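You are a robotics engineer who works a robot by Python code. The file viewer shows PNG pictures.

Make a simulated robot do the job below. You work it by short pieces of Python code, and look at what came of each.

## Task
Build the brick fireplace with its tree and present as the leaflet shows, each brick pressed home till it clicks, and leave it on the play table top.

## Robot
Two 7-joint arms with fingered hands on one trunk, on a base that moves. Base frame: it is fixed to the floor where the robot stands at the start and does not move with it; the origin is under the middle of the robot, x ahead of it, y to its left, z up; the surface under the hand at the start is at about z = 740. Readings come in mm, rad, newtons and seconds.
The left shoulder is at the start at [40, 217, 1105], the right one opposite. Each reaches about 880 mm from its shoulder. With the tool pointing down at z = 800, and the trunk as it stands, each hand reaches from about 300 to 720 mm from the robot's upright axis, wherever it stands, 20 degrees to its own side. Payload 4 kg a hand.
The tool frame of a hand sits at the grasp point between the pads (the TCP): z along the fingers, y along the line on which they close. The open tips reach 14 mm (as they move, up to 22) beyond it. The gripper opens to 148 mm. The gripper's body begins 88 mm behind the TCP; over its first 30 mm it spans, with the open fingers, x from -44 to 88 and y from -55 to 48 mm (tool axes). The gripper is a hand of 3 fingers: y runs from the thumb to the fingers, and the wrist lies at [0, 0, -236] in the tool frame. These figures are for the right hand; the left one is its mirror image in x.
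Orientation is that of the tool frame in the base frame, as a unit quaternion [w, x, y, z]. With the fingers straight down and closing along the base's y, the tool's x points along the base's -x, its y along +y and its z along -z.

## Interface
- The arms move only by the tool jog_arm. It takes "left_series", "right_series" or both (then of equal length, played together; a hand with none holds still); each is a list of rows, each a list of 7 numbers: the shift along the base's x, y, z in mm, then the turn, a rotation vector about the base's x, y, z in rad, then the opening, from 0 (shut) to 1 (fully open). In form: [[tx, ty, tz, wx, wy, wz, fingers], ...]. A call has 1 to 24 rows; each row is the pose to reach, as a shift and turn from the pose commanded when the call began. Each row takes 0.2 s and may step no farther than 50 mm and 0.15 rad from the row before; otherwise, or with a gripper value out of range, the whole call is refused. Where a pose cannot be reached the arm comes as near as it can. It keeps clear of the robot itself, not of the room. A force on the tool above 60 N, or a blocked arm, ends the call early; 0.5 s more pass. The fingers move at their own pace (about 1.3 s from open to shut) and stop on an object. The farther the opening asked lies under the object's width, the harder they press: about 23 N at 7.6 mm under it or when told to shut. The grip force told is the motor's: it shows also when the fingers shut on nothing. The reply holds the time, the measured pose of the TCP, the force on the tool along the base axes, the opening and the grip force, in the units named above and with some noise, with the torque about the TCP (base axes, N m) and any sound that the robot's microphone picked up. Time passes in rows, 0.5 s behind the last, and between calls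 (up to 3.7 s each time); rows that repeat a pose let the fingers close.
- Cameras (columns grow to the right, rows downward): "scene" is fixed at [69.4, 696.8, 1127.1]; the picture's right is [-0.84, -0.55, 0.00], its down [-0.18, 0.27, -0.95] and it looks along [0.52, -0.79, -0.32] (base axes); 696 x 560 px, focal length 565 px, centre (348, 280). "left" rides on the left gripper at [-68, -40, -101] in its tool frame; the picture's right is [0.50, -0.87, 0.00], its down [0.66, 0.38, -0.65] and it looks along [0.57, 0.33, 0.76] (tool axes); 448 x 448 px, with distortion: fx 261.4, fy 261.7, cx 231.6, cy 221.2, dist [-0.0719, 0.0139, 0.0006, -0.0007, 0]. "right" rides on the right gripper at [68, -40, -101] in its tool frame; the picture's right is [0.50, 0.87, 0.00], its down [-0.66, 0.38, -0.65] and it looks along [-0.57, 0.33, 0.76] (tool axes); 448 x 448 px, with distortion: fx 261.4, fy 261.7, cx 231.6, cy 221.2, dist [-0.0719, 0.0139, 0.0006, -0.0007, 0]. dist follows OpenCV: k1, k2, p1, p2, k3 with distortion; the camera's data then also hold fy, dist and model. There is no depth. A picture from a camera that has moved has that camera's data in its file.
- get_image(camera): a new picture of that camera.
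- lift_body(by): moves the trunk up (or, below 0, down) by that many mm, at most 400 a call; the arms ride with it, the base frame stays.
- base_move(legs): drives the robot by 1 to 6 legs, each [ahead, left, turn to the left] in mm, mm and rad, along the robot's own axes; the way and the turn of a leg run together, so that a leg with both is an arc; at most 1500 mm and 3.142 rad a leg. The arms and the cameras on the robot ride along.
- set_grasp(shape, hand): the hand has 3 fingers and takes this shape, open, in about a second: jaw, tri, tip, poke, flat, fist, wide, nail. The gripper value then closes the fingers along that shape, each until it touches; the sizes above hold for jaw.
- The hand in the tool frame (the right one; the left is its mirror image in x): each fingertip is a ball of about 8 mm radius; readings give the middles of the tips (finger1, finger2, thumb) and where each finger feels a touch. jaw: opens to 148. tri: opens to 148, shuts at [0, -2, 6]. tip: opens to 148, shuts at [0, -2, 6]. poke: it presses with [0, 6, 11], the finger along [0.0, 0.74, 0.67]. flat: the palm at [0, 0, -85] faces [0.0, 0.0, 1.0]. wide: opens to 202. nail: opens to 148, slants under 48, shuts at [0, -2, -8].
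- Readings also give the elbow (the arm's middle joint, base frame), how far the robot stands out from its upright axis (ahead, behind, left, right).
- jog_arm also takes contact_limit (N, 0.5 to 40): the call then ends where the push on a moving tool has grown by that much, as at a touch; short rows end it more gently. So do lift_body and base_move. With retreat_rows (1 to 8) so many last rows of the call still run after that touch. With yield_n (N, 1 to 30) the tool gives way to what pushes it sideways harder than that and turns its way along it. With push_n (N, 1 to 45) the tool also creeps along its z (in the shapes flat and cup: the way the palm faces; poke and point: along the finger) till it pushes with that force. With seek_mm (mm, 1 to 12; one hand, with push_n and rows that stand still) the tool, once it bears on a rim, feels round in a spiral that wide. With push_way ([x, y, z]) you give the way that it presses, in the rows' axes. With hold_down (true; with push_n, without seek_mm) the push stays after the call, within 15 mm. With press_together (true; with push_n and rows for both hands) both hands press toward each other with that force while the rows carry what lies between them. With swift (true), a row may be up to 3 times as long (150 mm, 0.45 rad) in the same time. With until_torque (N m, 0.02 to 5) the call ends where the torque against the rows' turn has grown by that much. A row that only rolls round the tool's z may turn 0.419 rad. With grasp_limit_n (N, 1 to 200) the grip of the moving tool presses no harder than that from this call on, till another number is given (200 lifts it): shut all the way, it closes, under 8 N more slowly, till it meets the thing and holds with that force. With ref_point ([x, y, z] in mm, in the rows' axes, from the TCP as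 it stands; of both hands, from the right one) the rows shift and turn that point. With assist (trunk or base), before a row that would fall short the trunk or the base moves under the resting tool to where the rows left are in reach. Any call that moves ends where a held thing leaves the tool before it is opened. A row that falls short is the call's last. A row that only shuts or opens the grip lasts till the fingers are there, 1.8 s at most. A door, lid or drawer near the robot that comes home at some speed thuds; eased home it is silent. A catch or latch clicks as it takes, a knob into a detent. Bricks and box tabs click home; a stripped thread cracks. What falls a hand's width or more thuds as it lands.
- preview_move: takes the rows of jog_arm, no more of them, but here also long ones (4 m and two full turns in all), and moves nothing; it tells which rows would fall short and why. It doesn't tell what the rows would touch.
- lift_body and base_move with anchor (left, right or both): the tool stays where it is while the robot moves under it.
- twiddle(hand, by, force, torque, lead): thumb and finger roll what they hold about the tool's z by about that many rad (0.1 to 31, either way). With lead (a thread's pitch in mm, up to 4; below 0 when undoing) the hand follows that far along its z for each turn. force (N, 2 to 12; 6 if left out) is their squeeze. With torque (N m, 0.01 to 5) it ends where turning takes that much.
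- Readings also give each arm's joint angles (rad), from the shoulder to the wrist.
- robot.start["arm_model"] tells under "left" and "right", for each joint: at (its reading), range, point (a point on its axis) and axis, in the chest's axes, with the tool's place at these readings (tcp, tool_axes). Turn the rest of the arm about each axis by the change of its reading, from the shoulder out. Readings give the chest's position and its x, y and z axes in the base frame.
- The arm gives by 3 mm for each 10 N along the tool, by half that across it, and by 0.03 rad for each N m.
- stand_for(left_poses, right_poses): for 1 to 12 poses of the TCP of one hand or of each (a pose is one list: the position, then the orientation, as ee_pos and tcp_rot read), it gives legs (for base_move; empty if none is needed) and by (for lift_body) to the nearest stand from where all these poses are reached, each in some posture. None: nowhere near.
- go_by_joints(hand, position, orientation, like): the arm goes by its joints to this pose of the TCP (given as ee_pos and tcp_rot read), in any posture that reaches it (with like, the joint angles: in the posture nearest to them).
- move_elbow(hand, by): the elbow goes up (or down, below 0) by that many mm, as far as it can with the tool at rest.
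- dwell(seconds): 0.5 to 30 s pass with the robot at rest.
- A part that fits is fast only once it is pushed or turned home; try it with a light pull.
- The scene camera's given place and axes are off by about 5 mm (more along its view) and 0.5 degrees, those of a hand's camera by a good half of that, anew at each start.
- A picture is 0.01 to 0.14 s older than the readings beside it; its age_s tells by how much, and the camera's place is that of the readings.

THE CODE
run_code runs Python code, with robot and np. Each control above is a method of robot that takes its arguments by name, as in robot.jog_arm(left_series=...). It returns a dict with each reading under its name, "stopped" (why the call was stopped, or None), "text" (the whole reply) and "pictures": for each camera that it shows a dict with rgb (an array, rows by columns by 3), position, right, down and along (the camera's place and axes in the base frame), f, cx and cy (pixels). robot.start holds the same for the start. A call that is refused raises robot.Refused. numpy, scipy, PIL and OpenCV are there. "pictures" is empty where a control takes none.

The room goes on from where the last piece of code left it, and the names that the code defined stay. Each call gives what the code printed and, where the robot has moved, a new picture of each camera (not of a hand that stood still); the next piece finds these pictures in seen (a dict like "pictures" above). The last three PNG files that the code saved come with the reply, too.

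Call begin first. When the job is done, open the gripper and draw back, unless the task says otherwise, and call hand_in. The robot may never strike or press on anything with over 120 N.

Request:
begin()

```text
The code runs in /workdir/runs/start0.
time_s: 0.0
left_ee_pos: [568.3, 162.9, 978.2]
left_tcp_rot: [0.001, 0.001, 1.0, 0.001]
left_contact_force: [-0.6, 0.2, 0.2]
left_ft_torque: [0.02, -0.01, -0.03]
left_grip_width: 147.8
left_grip_force: 0.0
left_shape: jaw
left_fingertips: [[-71.5, 40.5, 6.4], [70.3, 40.8, 5.7], [-0.3, -82.6, 6.7]]
left_joint angles: [1.894, 0.515, -1.738, 1.454, -1.932, 1.932, -1.279]
left_elbow: [357.3, 369.6, 1205.5]
right_ee_pos: [456.0, -256.0, 980.7]
right_tcp_rot: [0.0, 0.0, 1.0, -0.001]
right_contact_force: [-1.0, 0.0, 0.1]
right_ft_torque: [-0.01, 0.01, 0.01]
right_grip_width: 148.0
right_grip_force: 0.2
right_shape: jaw
right_fingertips: [[70.8, 41.7, 6.0], [-71.1, 41.7, 5.8], [0.1, -82.4, 5.6]]
right_joint angles: [1.696, 0.871, -1.339, 1.955, -2.244, 2.33, 1.827]
right_elbow: [293.6, -477.7, 1144.5]
trunk travel left (down, up): [-275.0, 231.0]
robot x, y, heading: [1.9, 0.8, -0.001]
stands out: [662.0, 275.0, 439.0, 553.0]
chest position: [17.3, -3.7, 1104.8]
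chest axes: [[0.9999, 0.0003, -0.0159], [-0.0002, 1.0, 0.0041], [0.0159, -0.0041, 0.9999]]
at 0 s; pictures: scene, right, left
```

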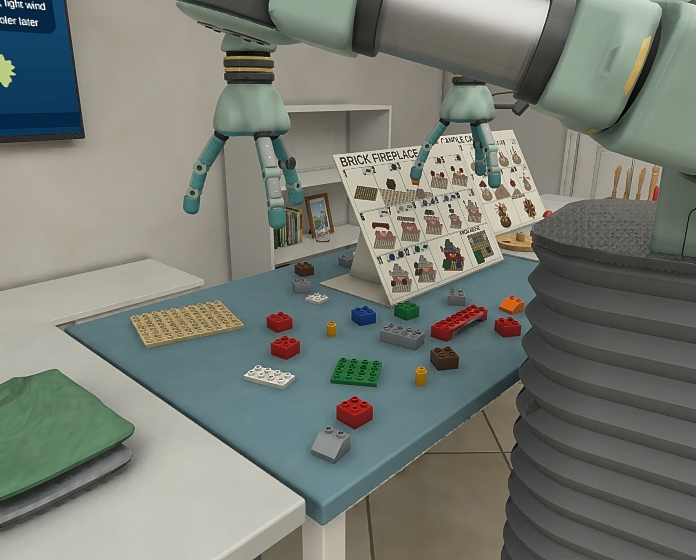

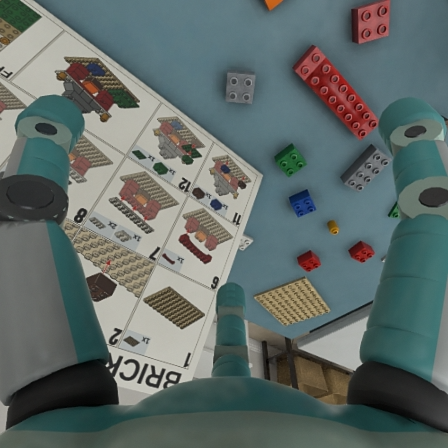

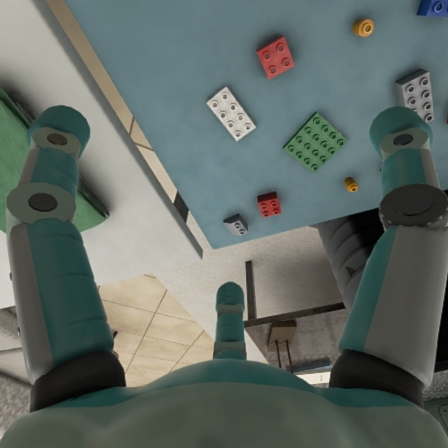

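```python
import numpy as np, cv2, os, json
from PIL import Image
print(robot.start.keys())
for k,v in robot.start['pictures'].items():
    print(k, {kk:(vv if kk!='rgb' else vv.shape) for kk,vv in v.items()})
print(robot.start['arm_model'])
print(robot.start['text'])
im=robot.start['pictures']['scene']['rgb']
Image.fromarray(im[120:320,320:560]).resize((1440,1200),Image.LANCZOS).save('a.png')
Image.fromarray(im[240:480,110:560]).resize((1575,840),Image.LANCZOS).save('b.png')
print(os.getcwd(), os.listdir('.'))
```

```text
dict_keys(['stopped', 'text', 'time_s', 'left_ee_pos', 'left_tcp_rot', 'left_contact_force', 'left_ft_torque', 'left_grip_width', 'left_grip_force', 'left_shape', 'left_fingertips', 'left_joint angles', 'left_elbow', 'right_ee_pos', 'right_tcp_rot', 'right_contact_force', 'right_ft_torque', 'right_grip_width', 'right_grip_force', 'right_shape', 'right_fingertips', 'right_joint angles', 'right_elbow', 'trunk travel left (down, up)', 'robot x, y, heading', 'stands out', 'chest position', 'chest axes', 'pictures', 'arm_model'])
scene {'position': array([  69.4,  696.8, 1127.1]), 'right': array([-0.836 , -0.5488,  0.    ]), 'down': array([-0.1769,  0.2694, -0.9466]), 'along': array([ 0.5195, -0.7914, -0.3223]), 'f': 564.8, 'cx': 348.0, 'cy': 280.0, 'age_s': 0.097, 'rgb': (560, 696, 3)}
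right {'position': array([ 386.6, -295.5, 1082.2]), 'right': array([-0.499 ,  0.8666, -0.0013]), 'down': array([0.6557, 0.3786, 0.6532]), 'along': array([ 0.5665,  0.3251, -0.7572]), 'f': 261.4, 'cx': 231.6, 'cy': 221.2, 'fy': 261.7, 'dist': array([-0.0719,  0.0139,  0.0006, -0.0007,  0.    ]), 'model': 'radial', 'age_s': 0.047, 'rgb': (448, 448, 3)}
left {'position': array([ 636.8,  123.7, 1080.5]), 'right': array([-0.4997, -0.8662, -0.0014]), 'down': array([-0.6557,  0.3773,  0.654 ]), 'along': array([-0.566 ,  0.3278, -0.7565]), 'f': 261.4, 'cx': 231.6, 'cy': 221.2, 'fy': 261.7, 'dist': array([-0.0719,  0.0139,  0.0006, -0.0007,  0.    ]), 'model': 'radial', 'age_s': 0.027, 'rgb': (448, 448, 3)}
{'left': {'at': [1.89316, 0.51452, -1.73852, 1.45316, -1.9319, 1.93295, -1.27915], 'range': [[-1.15192, 2.96706], [-0.40143, 2.56563], [-2.56563, 2.56563], [0.03491, 2.51327], [-2.86234, 2.86234], [-2.86234, 2.86234], [-3.00197, 3.00197]], 'point': [[22.4, 150.9, -0.8], [22.4, 221.1, -1.1], [112.4, 275.1, 30.3], [337.8, 375.4, 103.9], [414.4, 322.5, 116.1], [528.8, 172.4, 123.8], [530.6, 172.1, 68.8]], 'axis': [[-0.0001, -1.0, 0.0041], [-0.3319, 0.0039, 0.9433], [-0.8212, -0.4932, -0.2869], [0.2498, 0.1414, -0.9579], [-0.6059, 0.7945, -0.0407], [0.2325, 0.8325, 0.5028], [-0.0332, 0.0064, 0.9994]], 'slides': [False, False, False, False, False, False, False], 'tcp': [536.6, 170.9, -111.8], 'tool_axes': [[-0.9995, 0.0001, -0.0332], [0.0003, 1.0, -0.0064], [0.0332, -0.0064, -0.9994]]}, 'right': {'at': [1.69559, 0.8704, -1.33867, 1.95477, -2.24537, 2.32932, 1.82753], 'range': [[-1.15192, 2.96706], [-0.40143, 2.56563], [-2.56563, 2.56563], [0.03491, 2.51327], [-2.86234, 2.86234], [-2.86234, 2.86234], [-3.00197, 3.00197]], 'point': [[22.4, -141.9, 0.4], [22.4, -212.1, 0.7], [92.3, -295.8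, 10.9], [276.6, -472.3, 44.7], [339.2, -409.3, 75.1], [417.4, -245.1, 126.2], [419.2, -245.7, 71.3]], 'axis': [[-0.0001, -1.0, 0.0041], [0.1403, -0.004, -0.9901], [0.6381, -0.7643, 0.0935], [-0.3107, -0.1445, 0.9395], [0.4142, 0.869, 0.2706], [-0.2033, 0.8328, -0.5149], [0.0319, -0.0095, -0.9995]], 'slides': [False, False, False, False, False, False, False], 'tcp': [424.9, -247.4, -109.3], 'tool_axes': [[-0.9995, 0.0004, -0.0319], [0.0007, 1.0, -0.0095], [0.0319, -0.0095, -0.9995]]}}
time_s: 0.0
left_ee_pos: [568.3, 162.9, 978.2]
left_tcp_rot: [0.001, 0.001, 1.0, 0.001]
left_contact_force: [-0.6, 0.2, 0.2]
left_ft_torque: [0.02, -0.01, -0.03]
left_grip_width: 147.8
left_grip_force: 0.0
left_shape: jaw
left_fingertips: [[-71.5, 40.5, 6.4], [70.3, 40.8, 5.7], [-0.3, -82.6, 6.7]]
left_joint angles: [1.894, 0.515, -1.738, 1.454, -1.932, 1.932, -1.279]
left_elbow: [357.3, 369.6, 1205.5]
right_ee_pos: [456.0, -256.0, 980.7]
right_tcp_rot: [0.0, 0.0, 1.0, -0.001]
right_contact_force: [-1.0, 0.0, 0.1]
right_ft_torque: [-0.01, 0.01, 0.01]
right_grip_width: 148.0
right_grip_force: 0.2
right_shape: jaw
right_fingertips: [[70.8, 41.7, 6.0], [-71.1, 41.7, 5.8], [0.1, -82.4, 5.6]]
right_joint angles: [1.696, 0.871, -1.339, 1.955, -2.244, 2.33, 1.827]
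right_elbow: [293.6, -477.7, 1144.5]
trunk travel left (down, up): [-275.0, 231.0]
robot x, y, heading: [1.9, 0.8, -0.001]
stands out: [662.0, 275.0, 439.0, 553.0]
chest position: [17.3, -3.7, 1104.8]
chest axes: [[0.9999, 0.0003, -0.0159], [-0.0002, 1.0, 0.0041], [0.0159, -0.0041, 0.9999]]
/workdir/runs/start0 ['now.json', '.link', '.new', 'a.png', '.mark', '.shown', 'printed.txt', 'pics', 'b.png']
at 0 s; pictures: a.png, b.png
```

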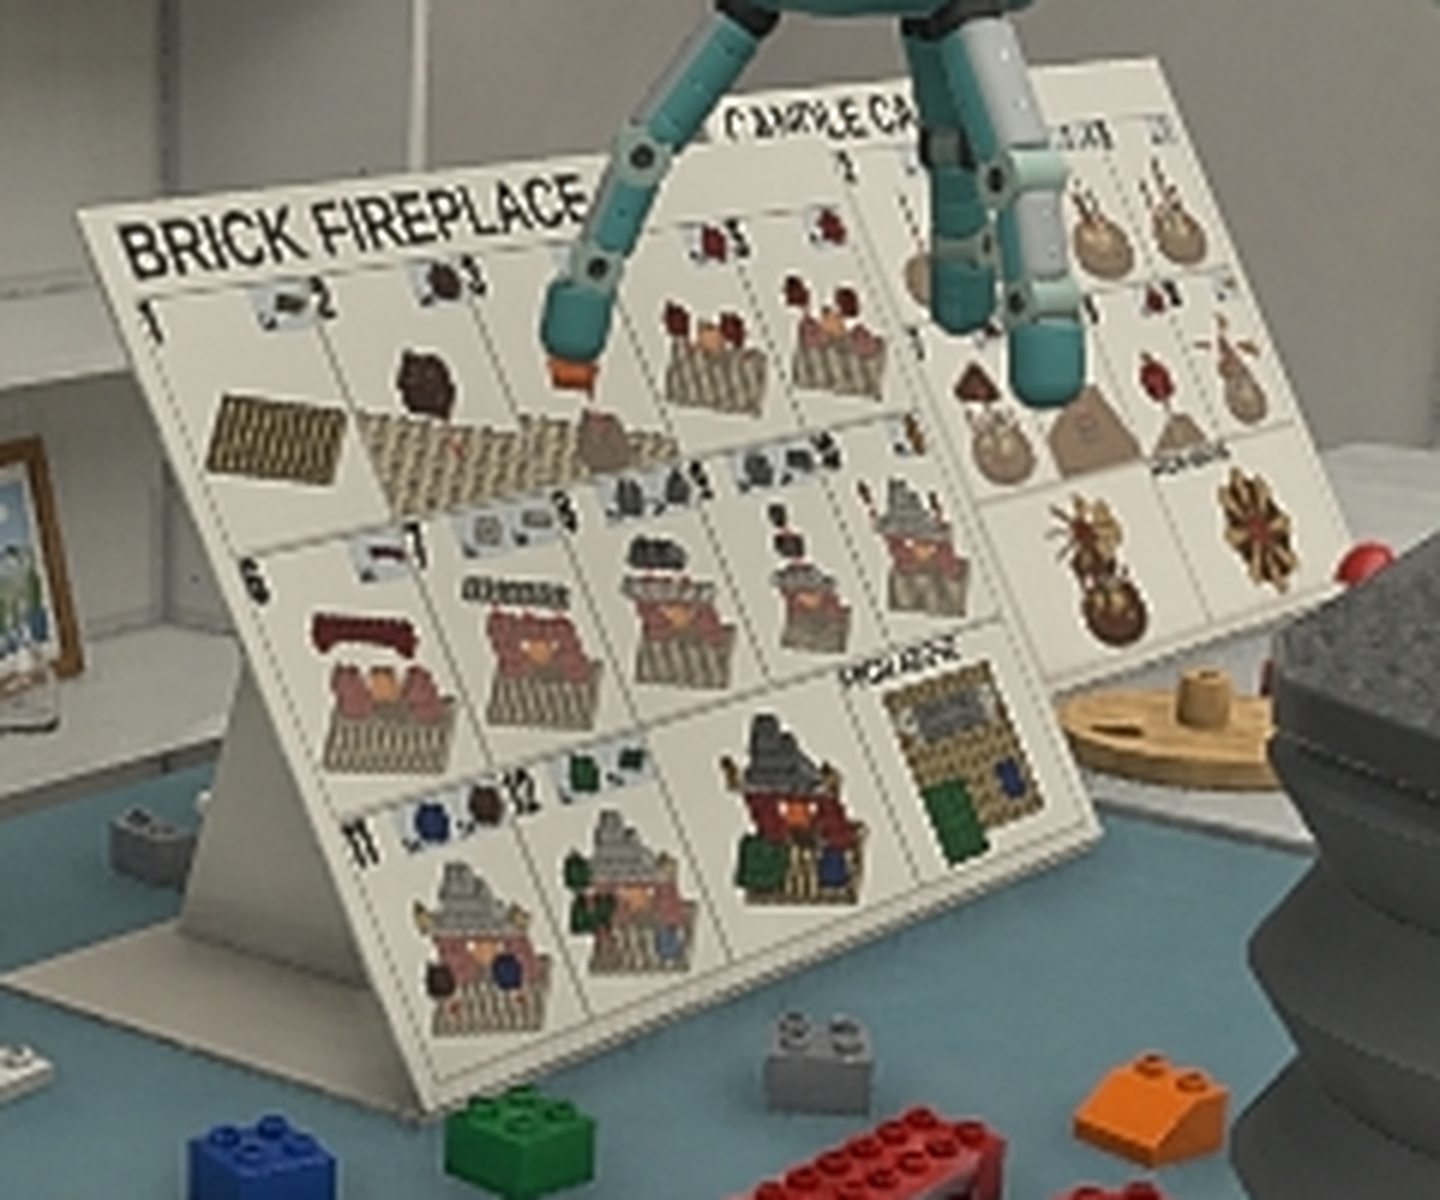

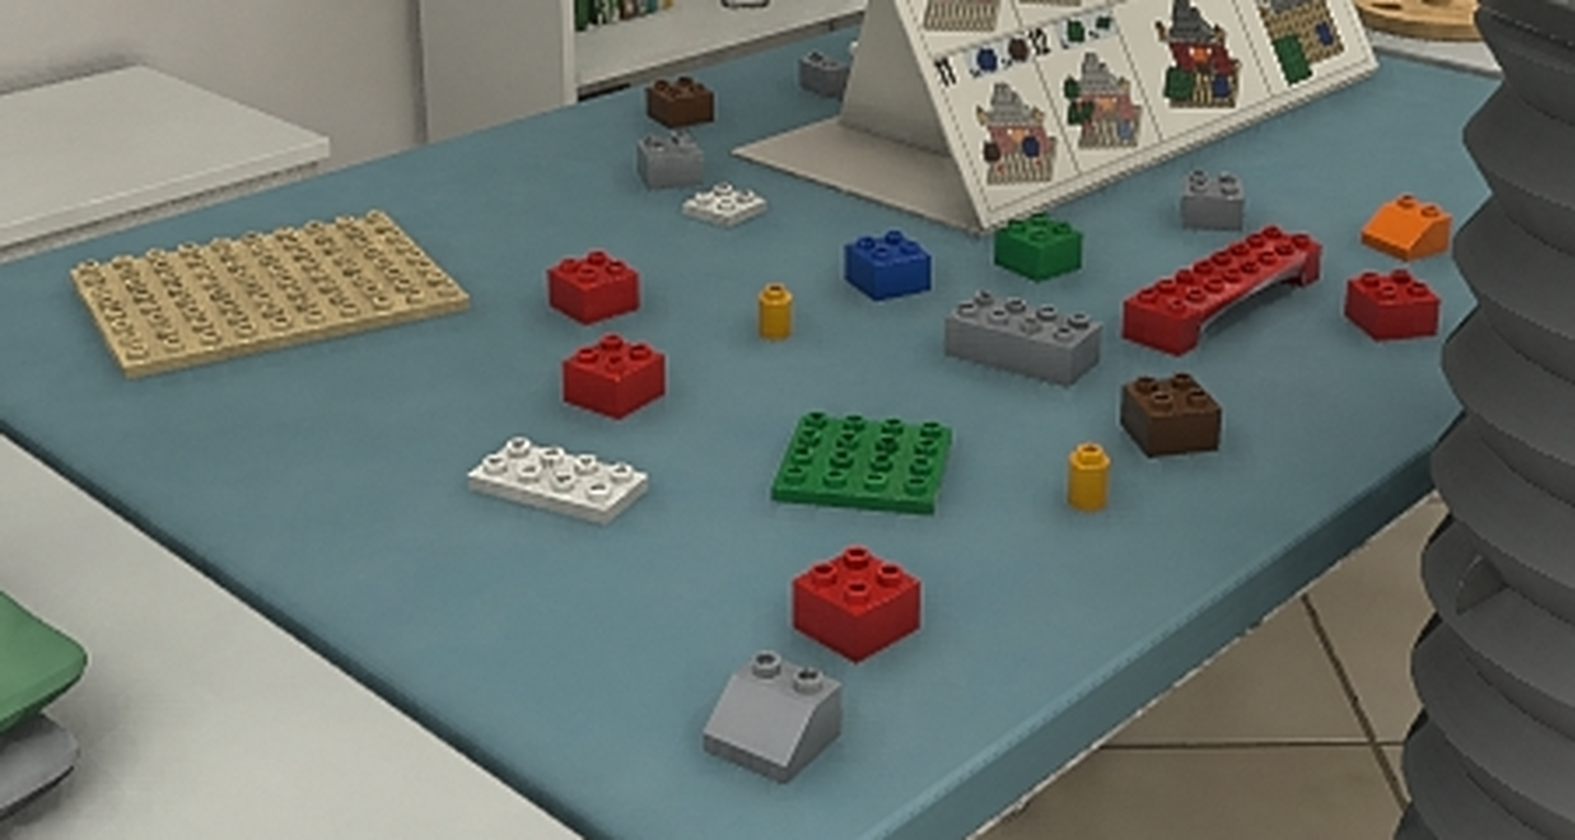

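```python
from scipy.spatial.transform import Rotation as Rot
import time
np.set_printoptions(precision=2,suppress=True,linewidth=160)
def q2R(q): return Rot.from_quat([q[1],q[2],q[3],q[0]]).as_matrix()
def R2q(R):
    q=Rot.from_matrix(R).as_quat(); return np.array([q[3],q[0],q[1],q[2]])
def camK(p):
    return np.array([[p['f'],0,p['cx']],[0,p.get('fy',p['f']),p['cy']],[0,0,1.]]), np.array(p.get('dist',np.zeros(5)),float)
def camR(p):
    M=np.array([p['right'],p['down'],p['along']],float).T
    u,s,vt=np.linalg.svd(M); return u@vt
def rays(p,uv):
    K,d=camK(p); uv=np.array(uv,float).reshape(-1,1,2)
    n=cv2.undistortPointsIter(uv,K,d,None,None,(3,50,1e-9)).reshape(-1,2)
    return np.c_[n,np.ones(len(n))]@camR(p).T
def bp(p,uv,z):
    r=rays(p,uv); o=np.array(p['position'],float)
    t=(z-o[2])/r[:,2]
    return (o+r*t[:,None])
def proj(p,X):
    K,d=camK(p); X=np.array(X,float).reshape(-1,3)
    Xc=(X-np.array(p['position']))@camR(p)
    x=Xc[:,0]/Xc[:,2]; y=Xc[:,1]/Xc[:,2]; r2=x*x+y*y
    k=1+d[0]*r2+d[1]*r2*r2+d[4]*r2**3
    xd=x*k+2*d[2]*x*y+d[3]*(r2+2*x*x); yd=y*k+d[2]*(r2+2*y*y)+2*d[3]*x*y
    out=np.c_[K[0,0]*xd+K[0,2],K[1,1]*yd+K[1,2]]
    out[(Xc[:,2]<=1)|(r2>3)]=-1e4
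    return out
def tri(ps,uvs):
    A=np.zeros((3,3));b=np.zeros(3)
    for p,uv in zip(ps,uvs):
        r=rays(p,[uv])[0]; r/=np.linalg.norm(r); M=np.eye(3)-np.outer(r,r); A+=M; b+=M@np.array(p['position'])
    return np.linalg.solve(A,b)
S=robot.start['pictures']
sc=S['scene']
pts={'leafBL':(391,305),'leafBR':(503,259),'base1':(145,347),'base2':(244,326),'base3':(221,303),'base4':(130,320),'tableNL':(325,515),'tableFL':(65,324),
'red1':(280,326),'red2':(286,352),'white24':(270,380),'green44':(356,376),'red3':(355,417),'slope':(331,450),'y1':(421,382),'y2':(331,333),'brown':(445,362),'gray24':(402,341),'blue':(363,320),'green':(407,315),'arch':(459,328),'red4':(508,331),'orange':(511,308),'gray22':(457,302),'white22':(317,300),'grayb':(301,290),'brown2':(304,273),'grayc':(346,264)}
for k,v in pts.items(): print(k,bp(sc,[v],740)[0])
print(tri([sc,S['right']],[(391,305),(262,175)]))
```

```text
leafBL [ 545.59 -176.07  740.  ]
leafBR [ 469.38 -586.81  740.  ]
base1 [781.05 196.08 740.  ]
base2 [708.12  49.01 740.  ]
base3 [820.6   -7.99 740.  ]
base4 [894.24 139.56 740.  ]
tableNL [328.81 341.73 740.  ]
tableFL [973.08 212.59 740.  ]
red1 [656.48  15.1  740.  ]
red2 [583.85  87.91 740.  ]
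white24 [546.35 169.07 740.  ]
green44 [452.    93.28 740.  ]
red3 [396.4  182.82 740.  ]
slope [382.67 254.54 740.  ]
y1 [367.23  58.26 740.  ]
y2 [566.59  -8.96 740.  ]
brown [364.31 -15.97 740.  ]
gray24 [452.78 -46.1  740.  ]
blue [551.37 -85.54 740.  ]
green [ 497.39 -148.62  740.  ]
arch [ 396.35 -145.49  740.  ]
red4 [ 322.58 -178.94  740.  ]
orange [ 351.91 -284.94  740.  ]
gray22 [ 447.99 -258.95  740.  ]
white22 [ 677.66 -120.99  740.  ]
grayb [ 738.34 -149.11  740.  ]
brown2 [ 800.82 -240.46  740.  ]
grayc [ 760.41 -347.4   740.  ]
[ 536.23 -158.21  748.06]
at 0 s; pictures: none, as the robot has not moved
```

```python
BL=bp(sc,[(391,305)],742)[0]; BR=bp(sc,[(503,259)],742)[0]
d=BR-BL; W=np.linalg.norm(d); d/=W; bk=np.array([-d[1],d[0],0])
r=rays(sc,[(333,155)])[0]; o=sc['position']
t=((BL-o)@d)/(r@d); TL=o+t*r
print(BL,BR,W,TL,(TL-BL)@bk,np.linalg.norm(TL-BL))
pr=S['right']
print(proj(pr,[BL,BR,TL]))
im=pr['rgb']
Image.fromarray(im[::-1,::-1]).resize((1344,1344),Image.LANCZOS).save('a.png')
# top view mosaics
def topview(p,x0,x1,y0,y1,z,s=2):
    xs=np.arange(x1,x0,-1/s); ys=np.arange(y1,y0,-1/s)
    Y,X=np.meshgrid(ys,xs)
    uv=proj(p,np.c_[X.ravel(),Y.ravel(),np.full(X.size,z)]).astype(np.float32).reshape(X.shape+(2,))
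    return cv2.remap(p['rgb'],uv[...,0],uv[...,1],cv2.INTER_CUBIC)
Image.fromarray(topview(sc,250,1000,-650,400,745,1.3)).save('b.png')
```

```text
[ 543.13 -171.56  742.  ] [ 467.32 -580.18  742.  ] 415.59248744852516 [ 691.54 -199.09 1006.29] 150.94313804256834 304.35840693570935
[[   251.63    172.19]
 [-10000.   -10000.  ]
 [   165.46    401.57]]
at 0 s; pictures: a.png, b.png
```

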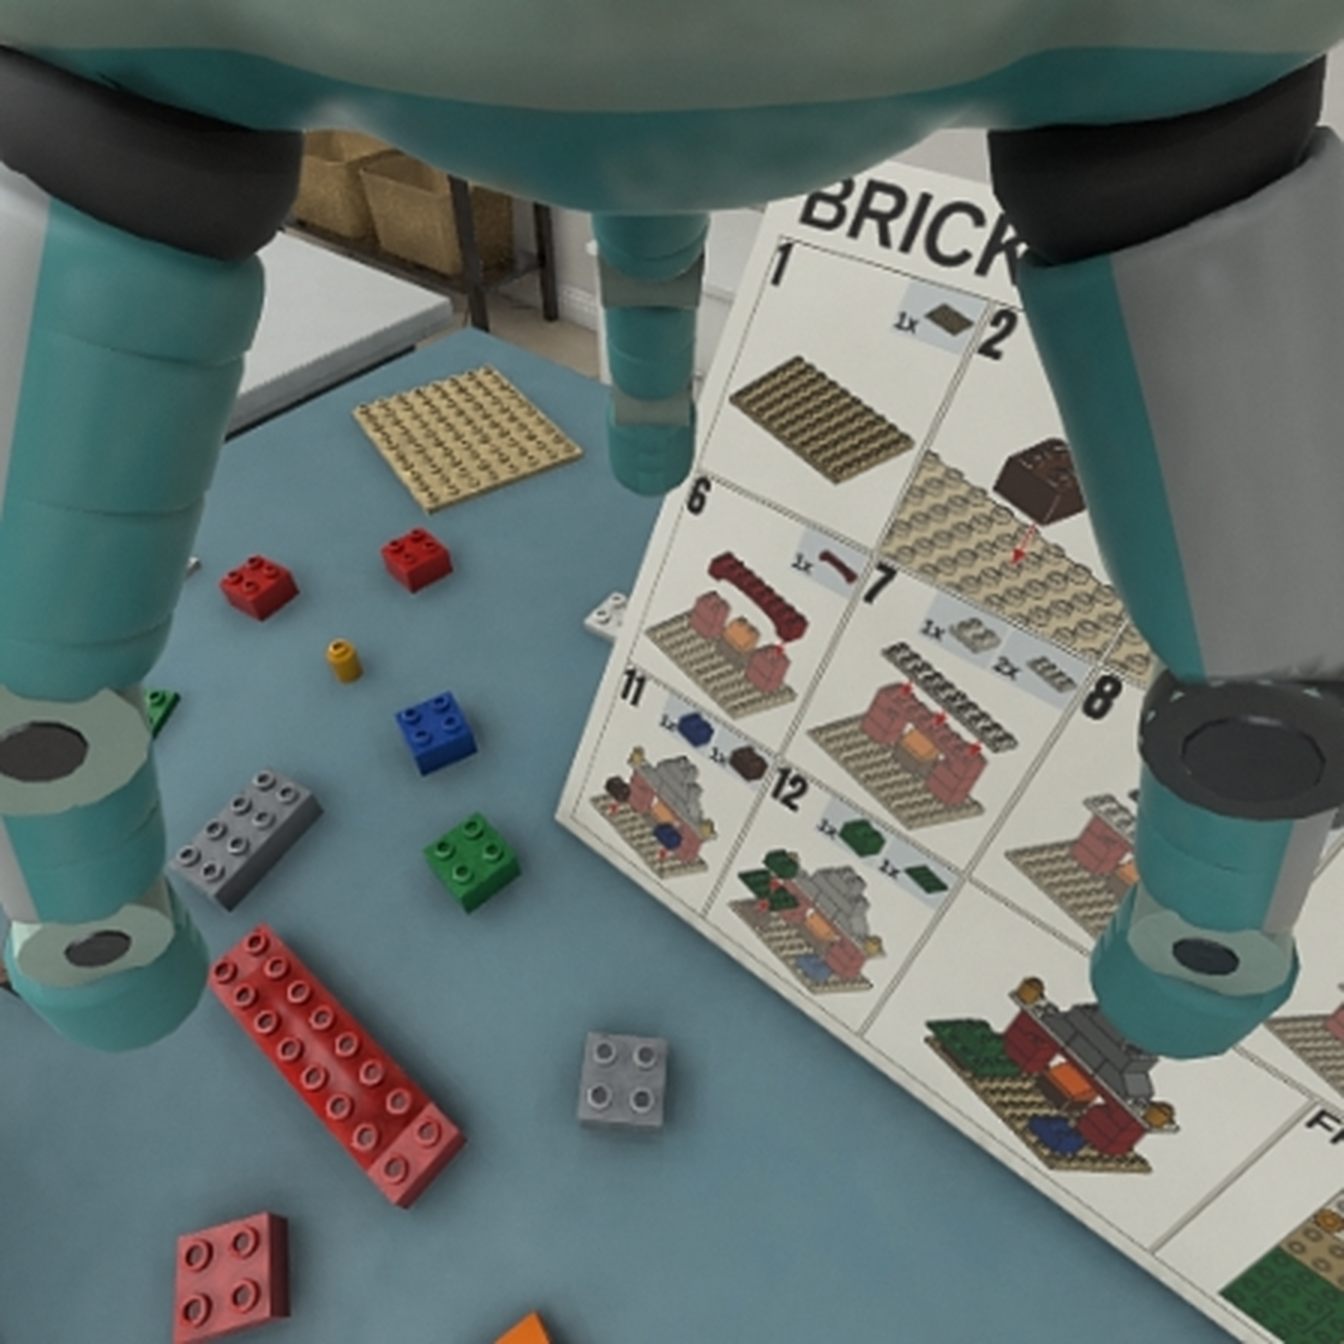

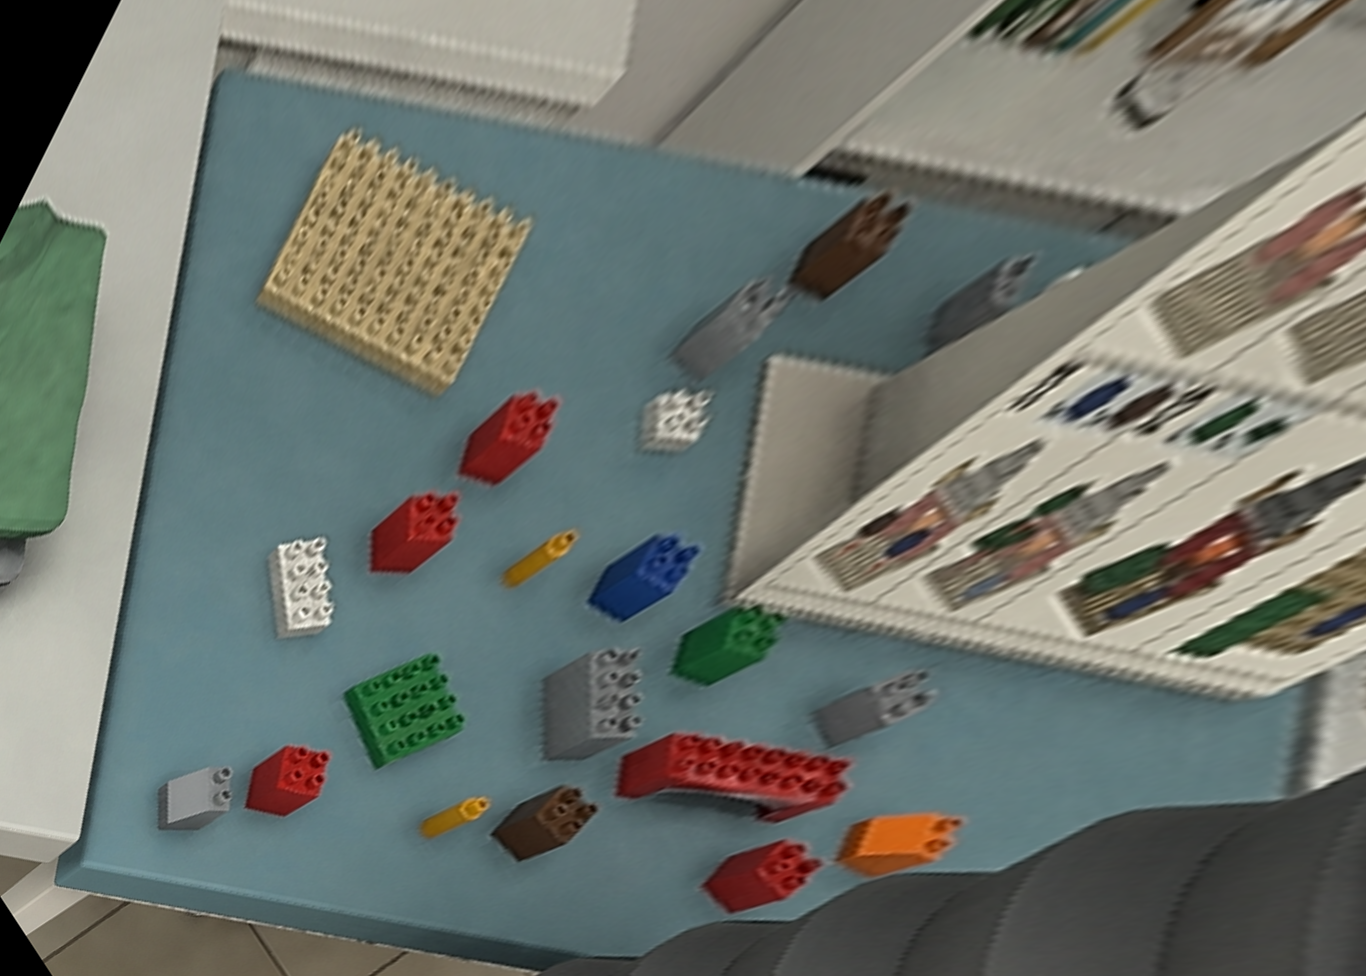

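```python
ST={'r':robot.start}
def upd(r):
    ST['r']=r; return r
def pose(h,r=None):
    r=r or ST['r']; return np.array(r[h+'_ee_pos'],float), q2R(r[h+'_tcp_rot'])
GR={'left':1.0,'right':1.0}
R0=np.diag([-1.,1,-1])
def Rz(a): return Rot.from_rotvec([0,0,np.radians(a)]).as_matrix()
def Rv(v): return Rot.from_rotvec(v).as_matrix()
def mkrows(h,P,R,g=None,step=40,astep=0.12,hold=0,frm=None):
    p0,Rc=frm or pose(h)
    dP=np.array(P,float)-p0; w=Rot.from_matrix(R@Rc.T).as_rotvec()
    n=int(max(1,np.ceil(np.linalg.norm(dP)/step),np.ceil(np.linalg.norm(w)/astep)))
    g=GR[h] if g is None else g
    rows=[list(dP*(i+1)/n)+list(w*(i+1)/n)+[g] for i in range(n)]
    return rows+[rows[-1]]*hold
def brief(r,h):
    P,R=pose(h,r)
    tilt=np.degrees(Rot.from_matrix(R@R0.T).as_rotvec())
    print(h,'t=%.0f'%r['time_s'],'P',P,'rot',tilt,'F',r[h+'_contact_force'],'w',r[h+'_grip_width'],'gf',r[h+'_grip_force'],'stop',r['stopped'],[l for l in r['text'].split('\n') if any(s in l.lower() for s in('sound','click','short','heard','thud'))])
def move(h,P,R=None,g=None,step=40,astep=0.12,hold=0,quiet=False,**kw):
    if R is None: R=pose(h)[1]
    if g is not None: GR[h]=g
    for it in range(5):
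        rows=mkrows(h,P,R,None,step,astep,hold)
        r=upd(robot.jog_arm(**{h+'_series':[[float(x) for x in q] for q in rows[:24]]},**kw))
        if len(rows)<=24 or r['stopped']: break
    if not quiet: brief(r,h)
    return r
def prev(h,P,R):
    rows=mkrows(h,P,R,step=60,astep=0.25)[:24]
    return robot.preview_move(**{h+'_series':[[float(x) for x in q] for q in rows]})
CAMT={'right':np.array([68,-40,-101.]),'left':np.array([-68,-40,-101.])}
up=(TL-BL)/np.linalg.norm(TL-BL); nrm=np.cross(d,up); 
LF=dict(o=np.array([538,-160,745.]),d=d.copy(),up=up.copy(),n=nrm.copy())
print(LF)
az=np.degrees(np.arctan2(bk[1],bk[0]))
Rview=Rv(-d*np.radians(-15))@Rz(az-30)@R0
print(Rview@np.array([-0.57,0.33,0.76]),Rview[:,2])
def viewpose(u,v,dist,R=Rview):
    X=LF['o']+u*LF['d']+v*LF['up']
    al=R@np.array([-0.566,0.327,0.757])
    C=X-al*dist
    return C-R@CAMT['right']
def clear(P,R):
    pts=np.array([[79,49,14],[-79,49,14],[0,-90,14],[-79,49,-50],[-44,48,-136],[-44,-55,-136]])@R.T+P
    return ((pts-LF['o'])@LF['n']).min(), pts[:,2].min()
for u,v in [(210,150),(50,220),(370,220),(50,60),(370,60)]:
    P=viewpose(u,v,230); print(P,clear(P,Rview)); print(prev('right',P,Rview)['text'])
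```

```text
{'o': array([ 538., -160.,  745.]), 'd': array([-0.18, -0.98,  0.  ]), 'up': array([ 0.49, -0.09,  0.87]), 'n': array([-0.85,  0.16,  0.5 ])}
[ 0.82 -0.15 -0.56] [ 0.25 -0.05 -0.97]
[ 486.48 -363.42  927.38] (np.float64(26.354372194065686), np.float64(902.2088664292861))
every row is in reach
right fingertips at the last pose, as now bent (base frame): [[461.0, -285.0, 911.0], [565.0, -377.0, 943.0], [435.0, -425.0, 911.0]]
[ 549.8  -212.43  988.16] (np.float64(26.35437219406559), np.float64(962.9938904356757))
every row is in reach
right fingertips at the last pose, as now bent (base frame): [[524.0, -134.0, 972.0], [628.0, -226.0, 1004.0], [498.0, -274.0, 972.0]]
[ 491.42 -527.07  988.16] (np.float64(26.354372194065647), np.float64(962.9938904356757))
every row is in reach
right fingertips at the last pose, as now bent (base frame): [[466.0, -449.0, 972.0], [569.0, -541.0, 1004.0], [440.0, -589.0, 972.0]]
[ 471.78 -197.96  849.23] (np.float64(26.35437219406559), np.float64(824.056692706785))
every row is in reach
right fingertips at the last pose, as now bent (base frame): [[446.0, -120.0, 833.0], [550.0, -211.0, 865.0], [420.0, -259.0, 833.0]]
[ 413.4  -512.59  849.23] (np.float64(26.354372194065608), np.float64(824.056692706785))
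every row is in reach
right fingertips at the last pose, as now bent (base frame): [[388.0, -434.0, 833.0], [491.0, -526.0, 865.0], [362.0, -574.0, 833.0]]
at 0 s; pictures: scene
```

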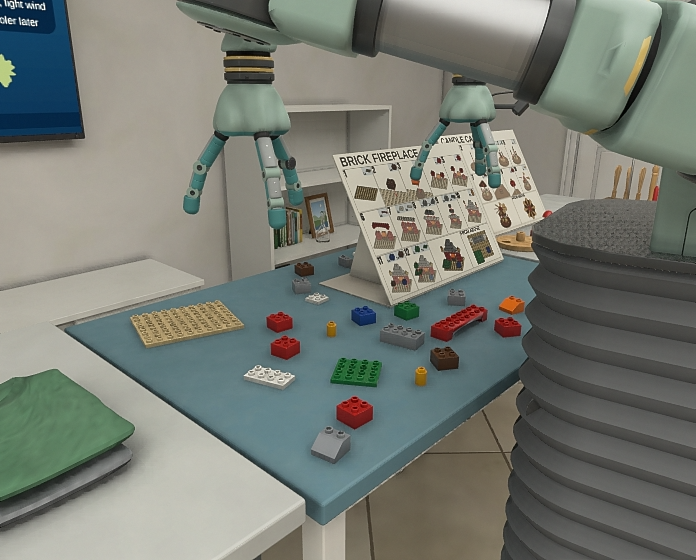

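```python
LV=[]
for u,v in [(120,150),(290,150)]:
    P=viewpose(u,v,300)
    r=move('right',P,Rview,hold=2)
    p=robot.get_image(camera='right')
    print(p.keys())
    p=p['pictures']['right']; LV.append(p)
Image.fromarray(LV[0]['rgb'][::-1,::-1]).resize((1344,1344),Image.LANCZOS).save('a.png')
Image.fromarray(LV[1]['rgb'][::-1,::-1]).resize((1344,1344),Image.LANCZOS).save('b.png')
print(r['text'])
```

```text
right t=3 P [ 444.8 -261.   966.9] rot [  2.46 -14.78 -40.22] F [1.1, 0.2, -0.8] w 148.0 gf 0.0 stop None []
dict_keys(['stopped', 'text', 'taken', 'pictures'])
right t=4 P [ 413.8 -433.2  967.5] rot [  2.58 -15.37 -40.14] F [0.5, -0.2, -0.2] w 148.0 gf 0.0 stop None []
dict_keys(['stopped', 'text', 'taken', 'pictures'])
time_s: 4.4
left_ee_pos: [567.8, 164.0, 978.0]
left_tcp_rot: [0.0, 0.001, 1.0, 0.001]
left_contact_force: [0.2, -0.2, -0.6]
left_mean force: [0.17, -0.21, -0.48]
left_ft_torque: [0.0, -0.01, 0.01]
left_grip_width: 147.8
left_grip_force: 0.1
left_shape: jaw
left_fingertips: [[-71.5, 40.5, 6.4], [70.3, 40.8, 5.7], [-0.3, -82.6, 6.7]]
left_joint angles: [1.892, 0.515, -1.74, 1.45, -1.93, 1.932, -1.283]
left_elbow: [358.2, 370.7, 1207.8]
right_ee_pos: [413.8, -433.2, 967.5]
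right_tcp_rot: [0.131, 0.342, 0.93, 0.022]
right_contact_force: [0.5, -0.2, -0.2]
right_mean force: [-0.42, -0.81, 0.41]
right_ft_torque: [-0.03, 0.04, 0.02]
right_grip_width: 148.0
right_grip_force: 0.0
right_shape: jaw
right_fingertips: [[70.8, 41.7, 6.0], [-71.1, 41.7, 5.8], [0.1, -82.4, 5.6]]
right_joint angles: [1.44, 1.424, -1.075, 2.149, -2.337, 2.117, 2.244]
right_elbow: [122.4, -574.6, 1105.4]
right joints allow a turn about the tool's z of: [1.222, -5.236]
trunk travel left (down, up): [-275.0, 231.0]
robot x, y, heading: [2.1, 0.8, -0.001]
stands out: [662.0, 275.0, 438.0, 650.0]
chest position: [16.7, -5.1, 1104.5]
chest axes: [[0.9999, 0.0005, -0.0154], [-0.0004, 1.0, 0.0046], [0.0154, -0.0046, 0.9999]]
at 4 s; pictures: scene, right, a.png, b.png
```

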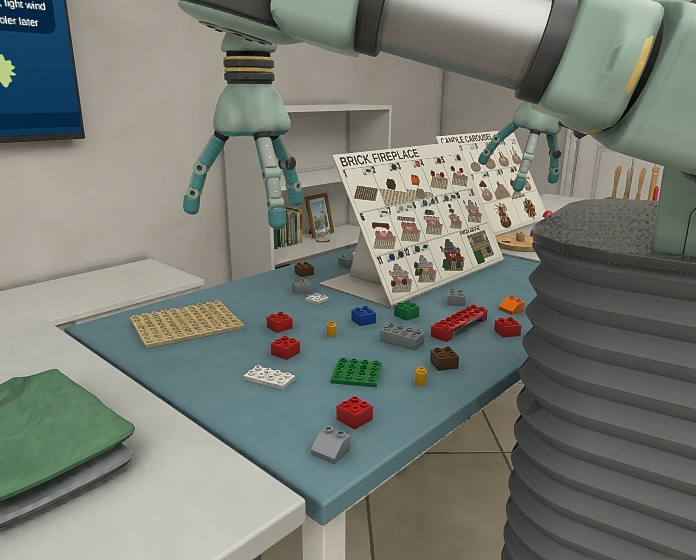

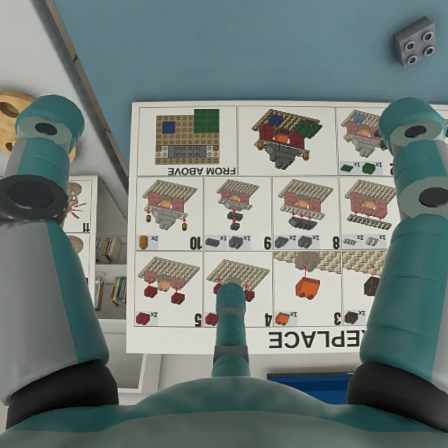

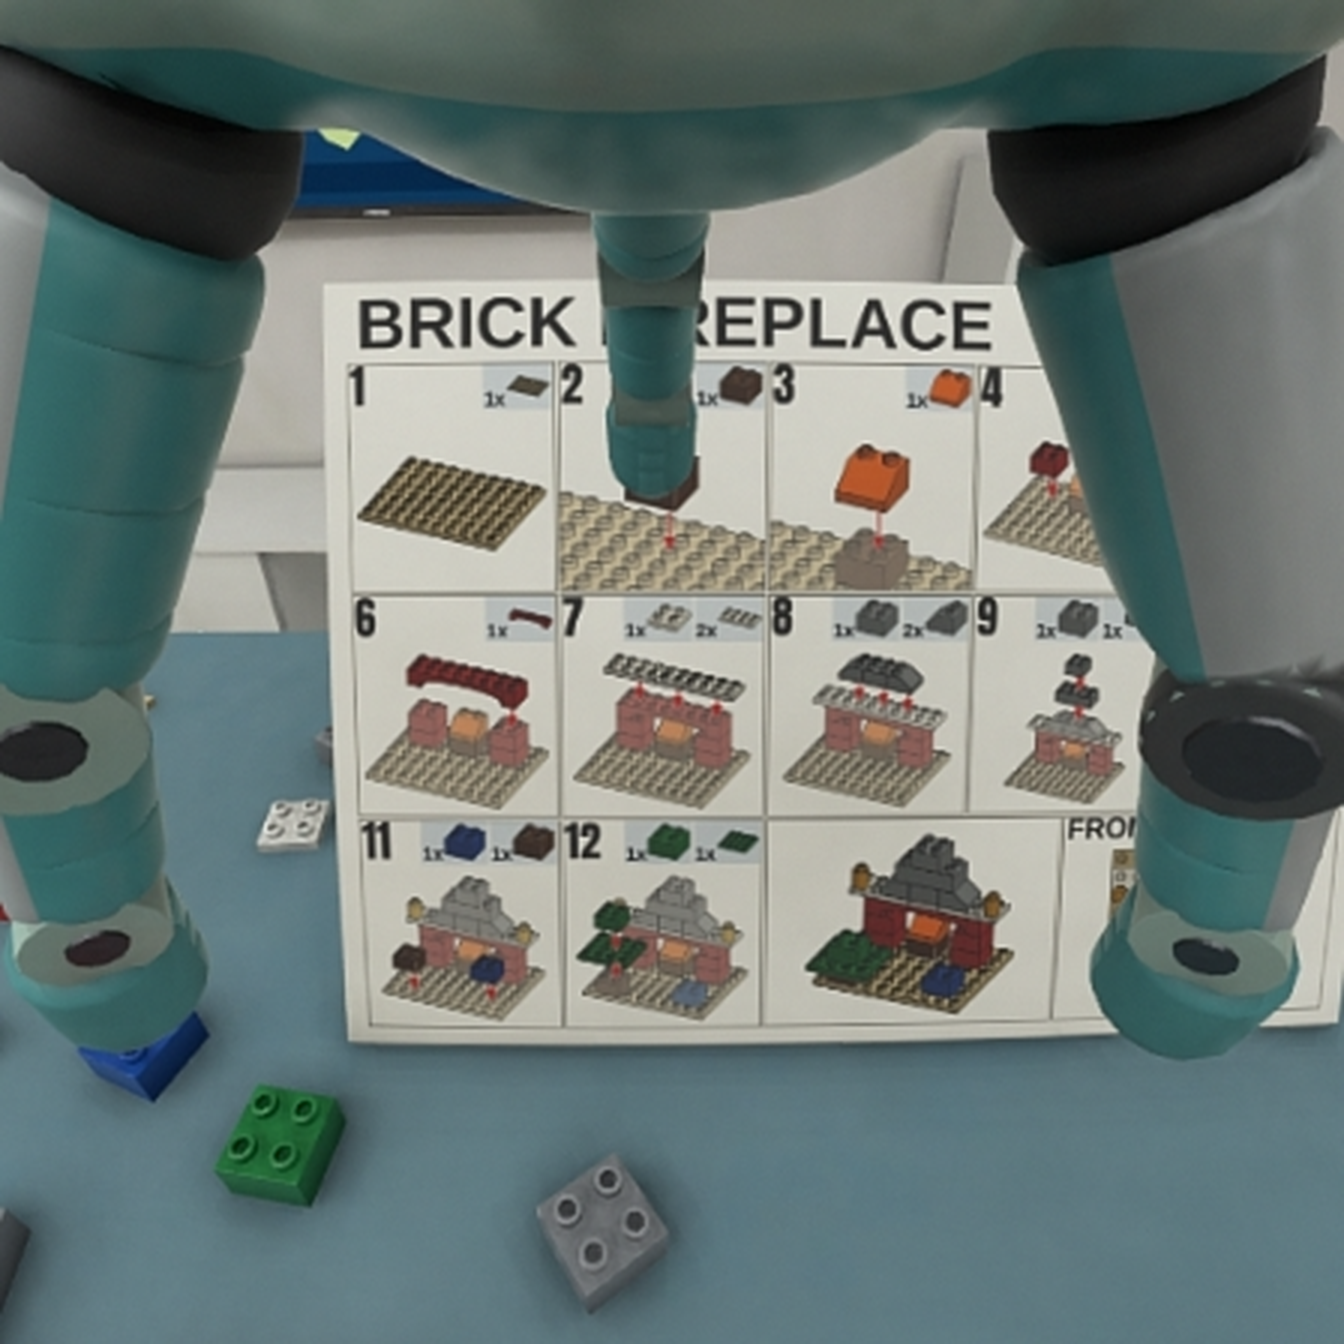

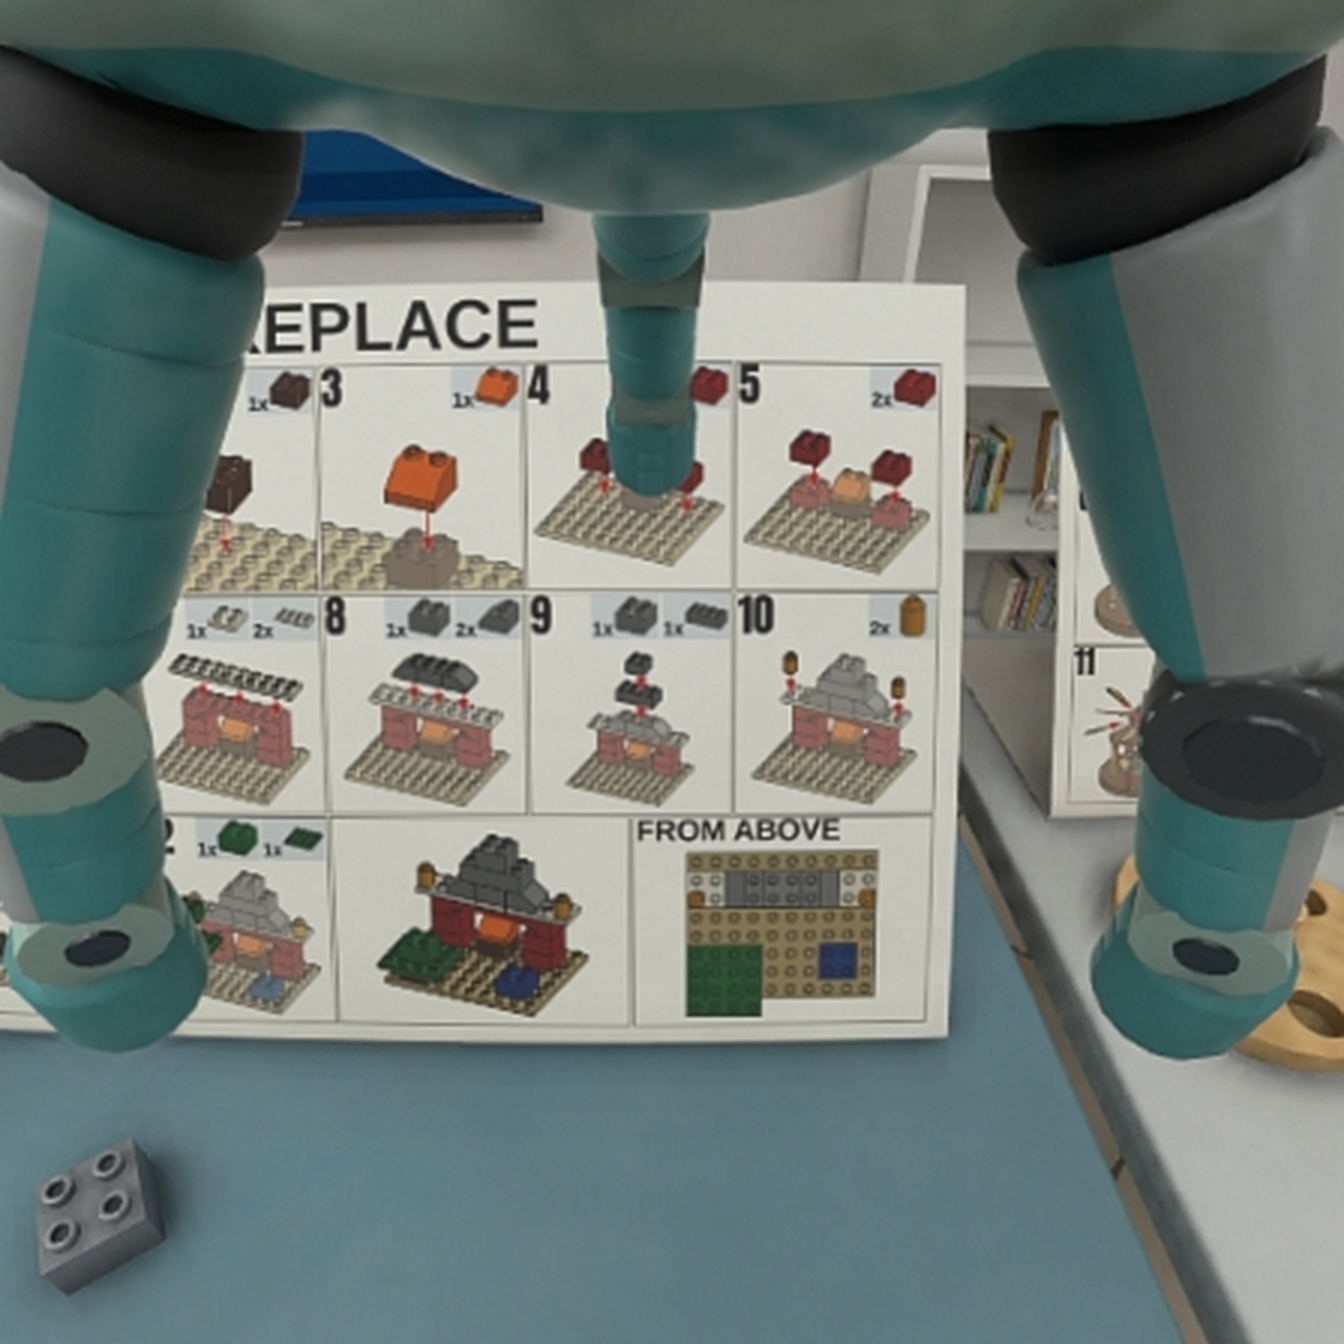

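```python
def f3(x,y): return (447.5-x/3,447.5-y/3)
prs=[((972,593),(526,590)),((768,593),(320,592)),((768,363),(318,363)),((977,364),(523,363)),((766,817),(330,815)),((968,815),(528,815)),((762,1025),(338,1022)),((1055,1018),(632,1025))]
X=np.array([tri(LV,[f3(*a),f3(*b)]) for a,b in prs]); print(X)
c=X.mean(0); u_,s_,vt=np.linalg.svd(X-c); n=vt[2]*np.sign(vt[2,2]); print(n,s_)
def onplane(p,uv,c,n):
    r=rays(p,[uv])[0]; o=p['position']; return o+r*((c-o)@n)/(r@n)
cs=[onplane(LV[0],f3(350,1042),c,n),onplane(LV[1],f3(948,1037),c,n),onplane(LV[0],f3(324,282),c,n),onplane(LV[1],f3(966,285),c,n)]
print(np.array(cs))
dd=cs[1]-cs[0]; print(np.linalg.norm(dd)); dd/=np.linalg.norm(dd); uu=np.cross(n,dd); print(uu,np.linalg.norm(cs[2]-cs[0]))
LF=dict(o=cs[0],d=dd,up=uu,n=n); print(LF)
```

```text
[[ 586.09 -417.74  902.86]
 [ 598.93 -338.23  903.37]
 [ 643.85 -346.23  978.87]
 [ 627.27 -424.86  979.07]
 [ 556.97 -331.1   826.05]
 [ 540.74 -409.59  828.33]
 [ 513.68 -322.88  751.5 ]
 [ 490.63 -441.6   754.27]]
[-0.85  0.17  0.5 ] [276.95 130.93   2.48]
[[ 541.34 -154.48  740.98]
 [ 463.75 -566.52  750.83]
 [ 692.95 -180.45 1005.39]
 [ 609.71 -593.28 1005.99]]
419.39815054126797
[ 0.5  -0.07  0.86] 305.9003209240683
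{'o': array([ 541.34, -154.48,  740.98]), 'd': array([-0.19, -0.98,  0.02]), 'up': array([ 0.5 , -0.07,  0.86]), 'n': array([-0.85,  0.17,  0.5 ])}
at 4 s; pictures: none, as the robot has not moved
```

```python
dh=LF['d'].copy(); dh[2]=0; dh/=np.linalg.norm(dh)
az=np.degrees(np.arctan2(dh[0],-dh[1]))
Rv2=Rv(dh*np.radians(50))@Rz(az-30)@R0
print(az,Rv2[:,2])
def viewpose2(u,v,R,cl=22):
    X=LF['o']+u*LF['d']+v*LF['up']
    al=R@(np.array([-0.566,0.327,0.757])-0.36*np.array([-0.656,0.378,-0.654])); al/=np.linalg.norm(al)
    for dist in np.arange(100,300,2):
        P=X-al*dist-R@CAMT['right']
        if clear(P,R)[0]>cl: return P,dist
panel={}
for i in range(10): panel[i+1]=(50+80*(i%5),228-88*(i//5))
panel[11]=(50,52);panel[12]=(130,52);panel[13]=(230,52);panel[14]=(350,52)
for k in [5,1,11,14]:
    P,dist=viewpose2(*panel[k],Rv2); print(k,P,dist,clear(P,Rv2)); print(prev('right',P,Rv2)['text'])
```

```text
-10.664880217359912 [ 0.75 -0.14 -0.64]
5 [ 556.27 -528.39  996.88] 168 (np.float64(22.22636375179952), np.float64(953.4118421426497))
every row is in reach
right fingertips at the last pose, as now bent (base frame): [[549.0, -455.0, 961.0], [613.0, -540.0, 1055.0], [523.0, -594.0, 960.0]]
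1 [ 615.47 -214.01  989.37] 168 (np.float64(22.22636375179955), np.float64(945.896990636368))
right hand would fall short: row 5 (row 5: joint 5, 7 at its end (1 is at the shoulder); short by 18.0 mm and 0.035 rad; another posture of the arm reaches the last pose; with assist the robot looks for a place from which the rows are in reach)
right fingertips at the last pose, as now bent (base frame): [[609.0, -140.0, 953.0], [673.0, -225.0, 1047.0], [582.0, -280.0, 953.0]]
11 [ 527.85 -201.14  837.27] 168 (np.float64(22.226363751799568), np.float64(793.8032695995187))
right hand would fall short: row 4, 5 (row 4: joint 5, 7 at its end (1 is at the shoulder); short by 55.0 mm and 0.105 rad; another posture of the arm reaches the last pose; with assist the robot looks for a place from which the rows are in reach)
right fingertips at the last pose, as now bent (base frame): [[521.0, -128.0, 801.0], [585.0, -212.0, 895.0], [494.0, -267.0, 801.0]]
14 [ 472.34 -495.88  844.32] 168 (np.float64(22.226363751799514), np.float64(800.8484428866578))
every row is in reach
right fingertips at the last pose, as now bent (base frame): [[465.0, -422.0, 808.0], [529.0, -507.0, 902.0], [439.0, -562.0, 808.0]]
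at 4 s; pictures: scene
```

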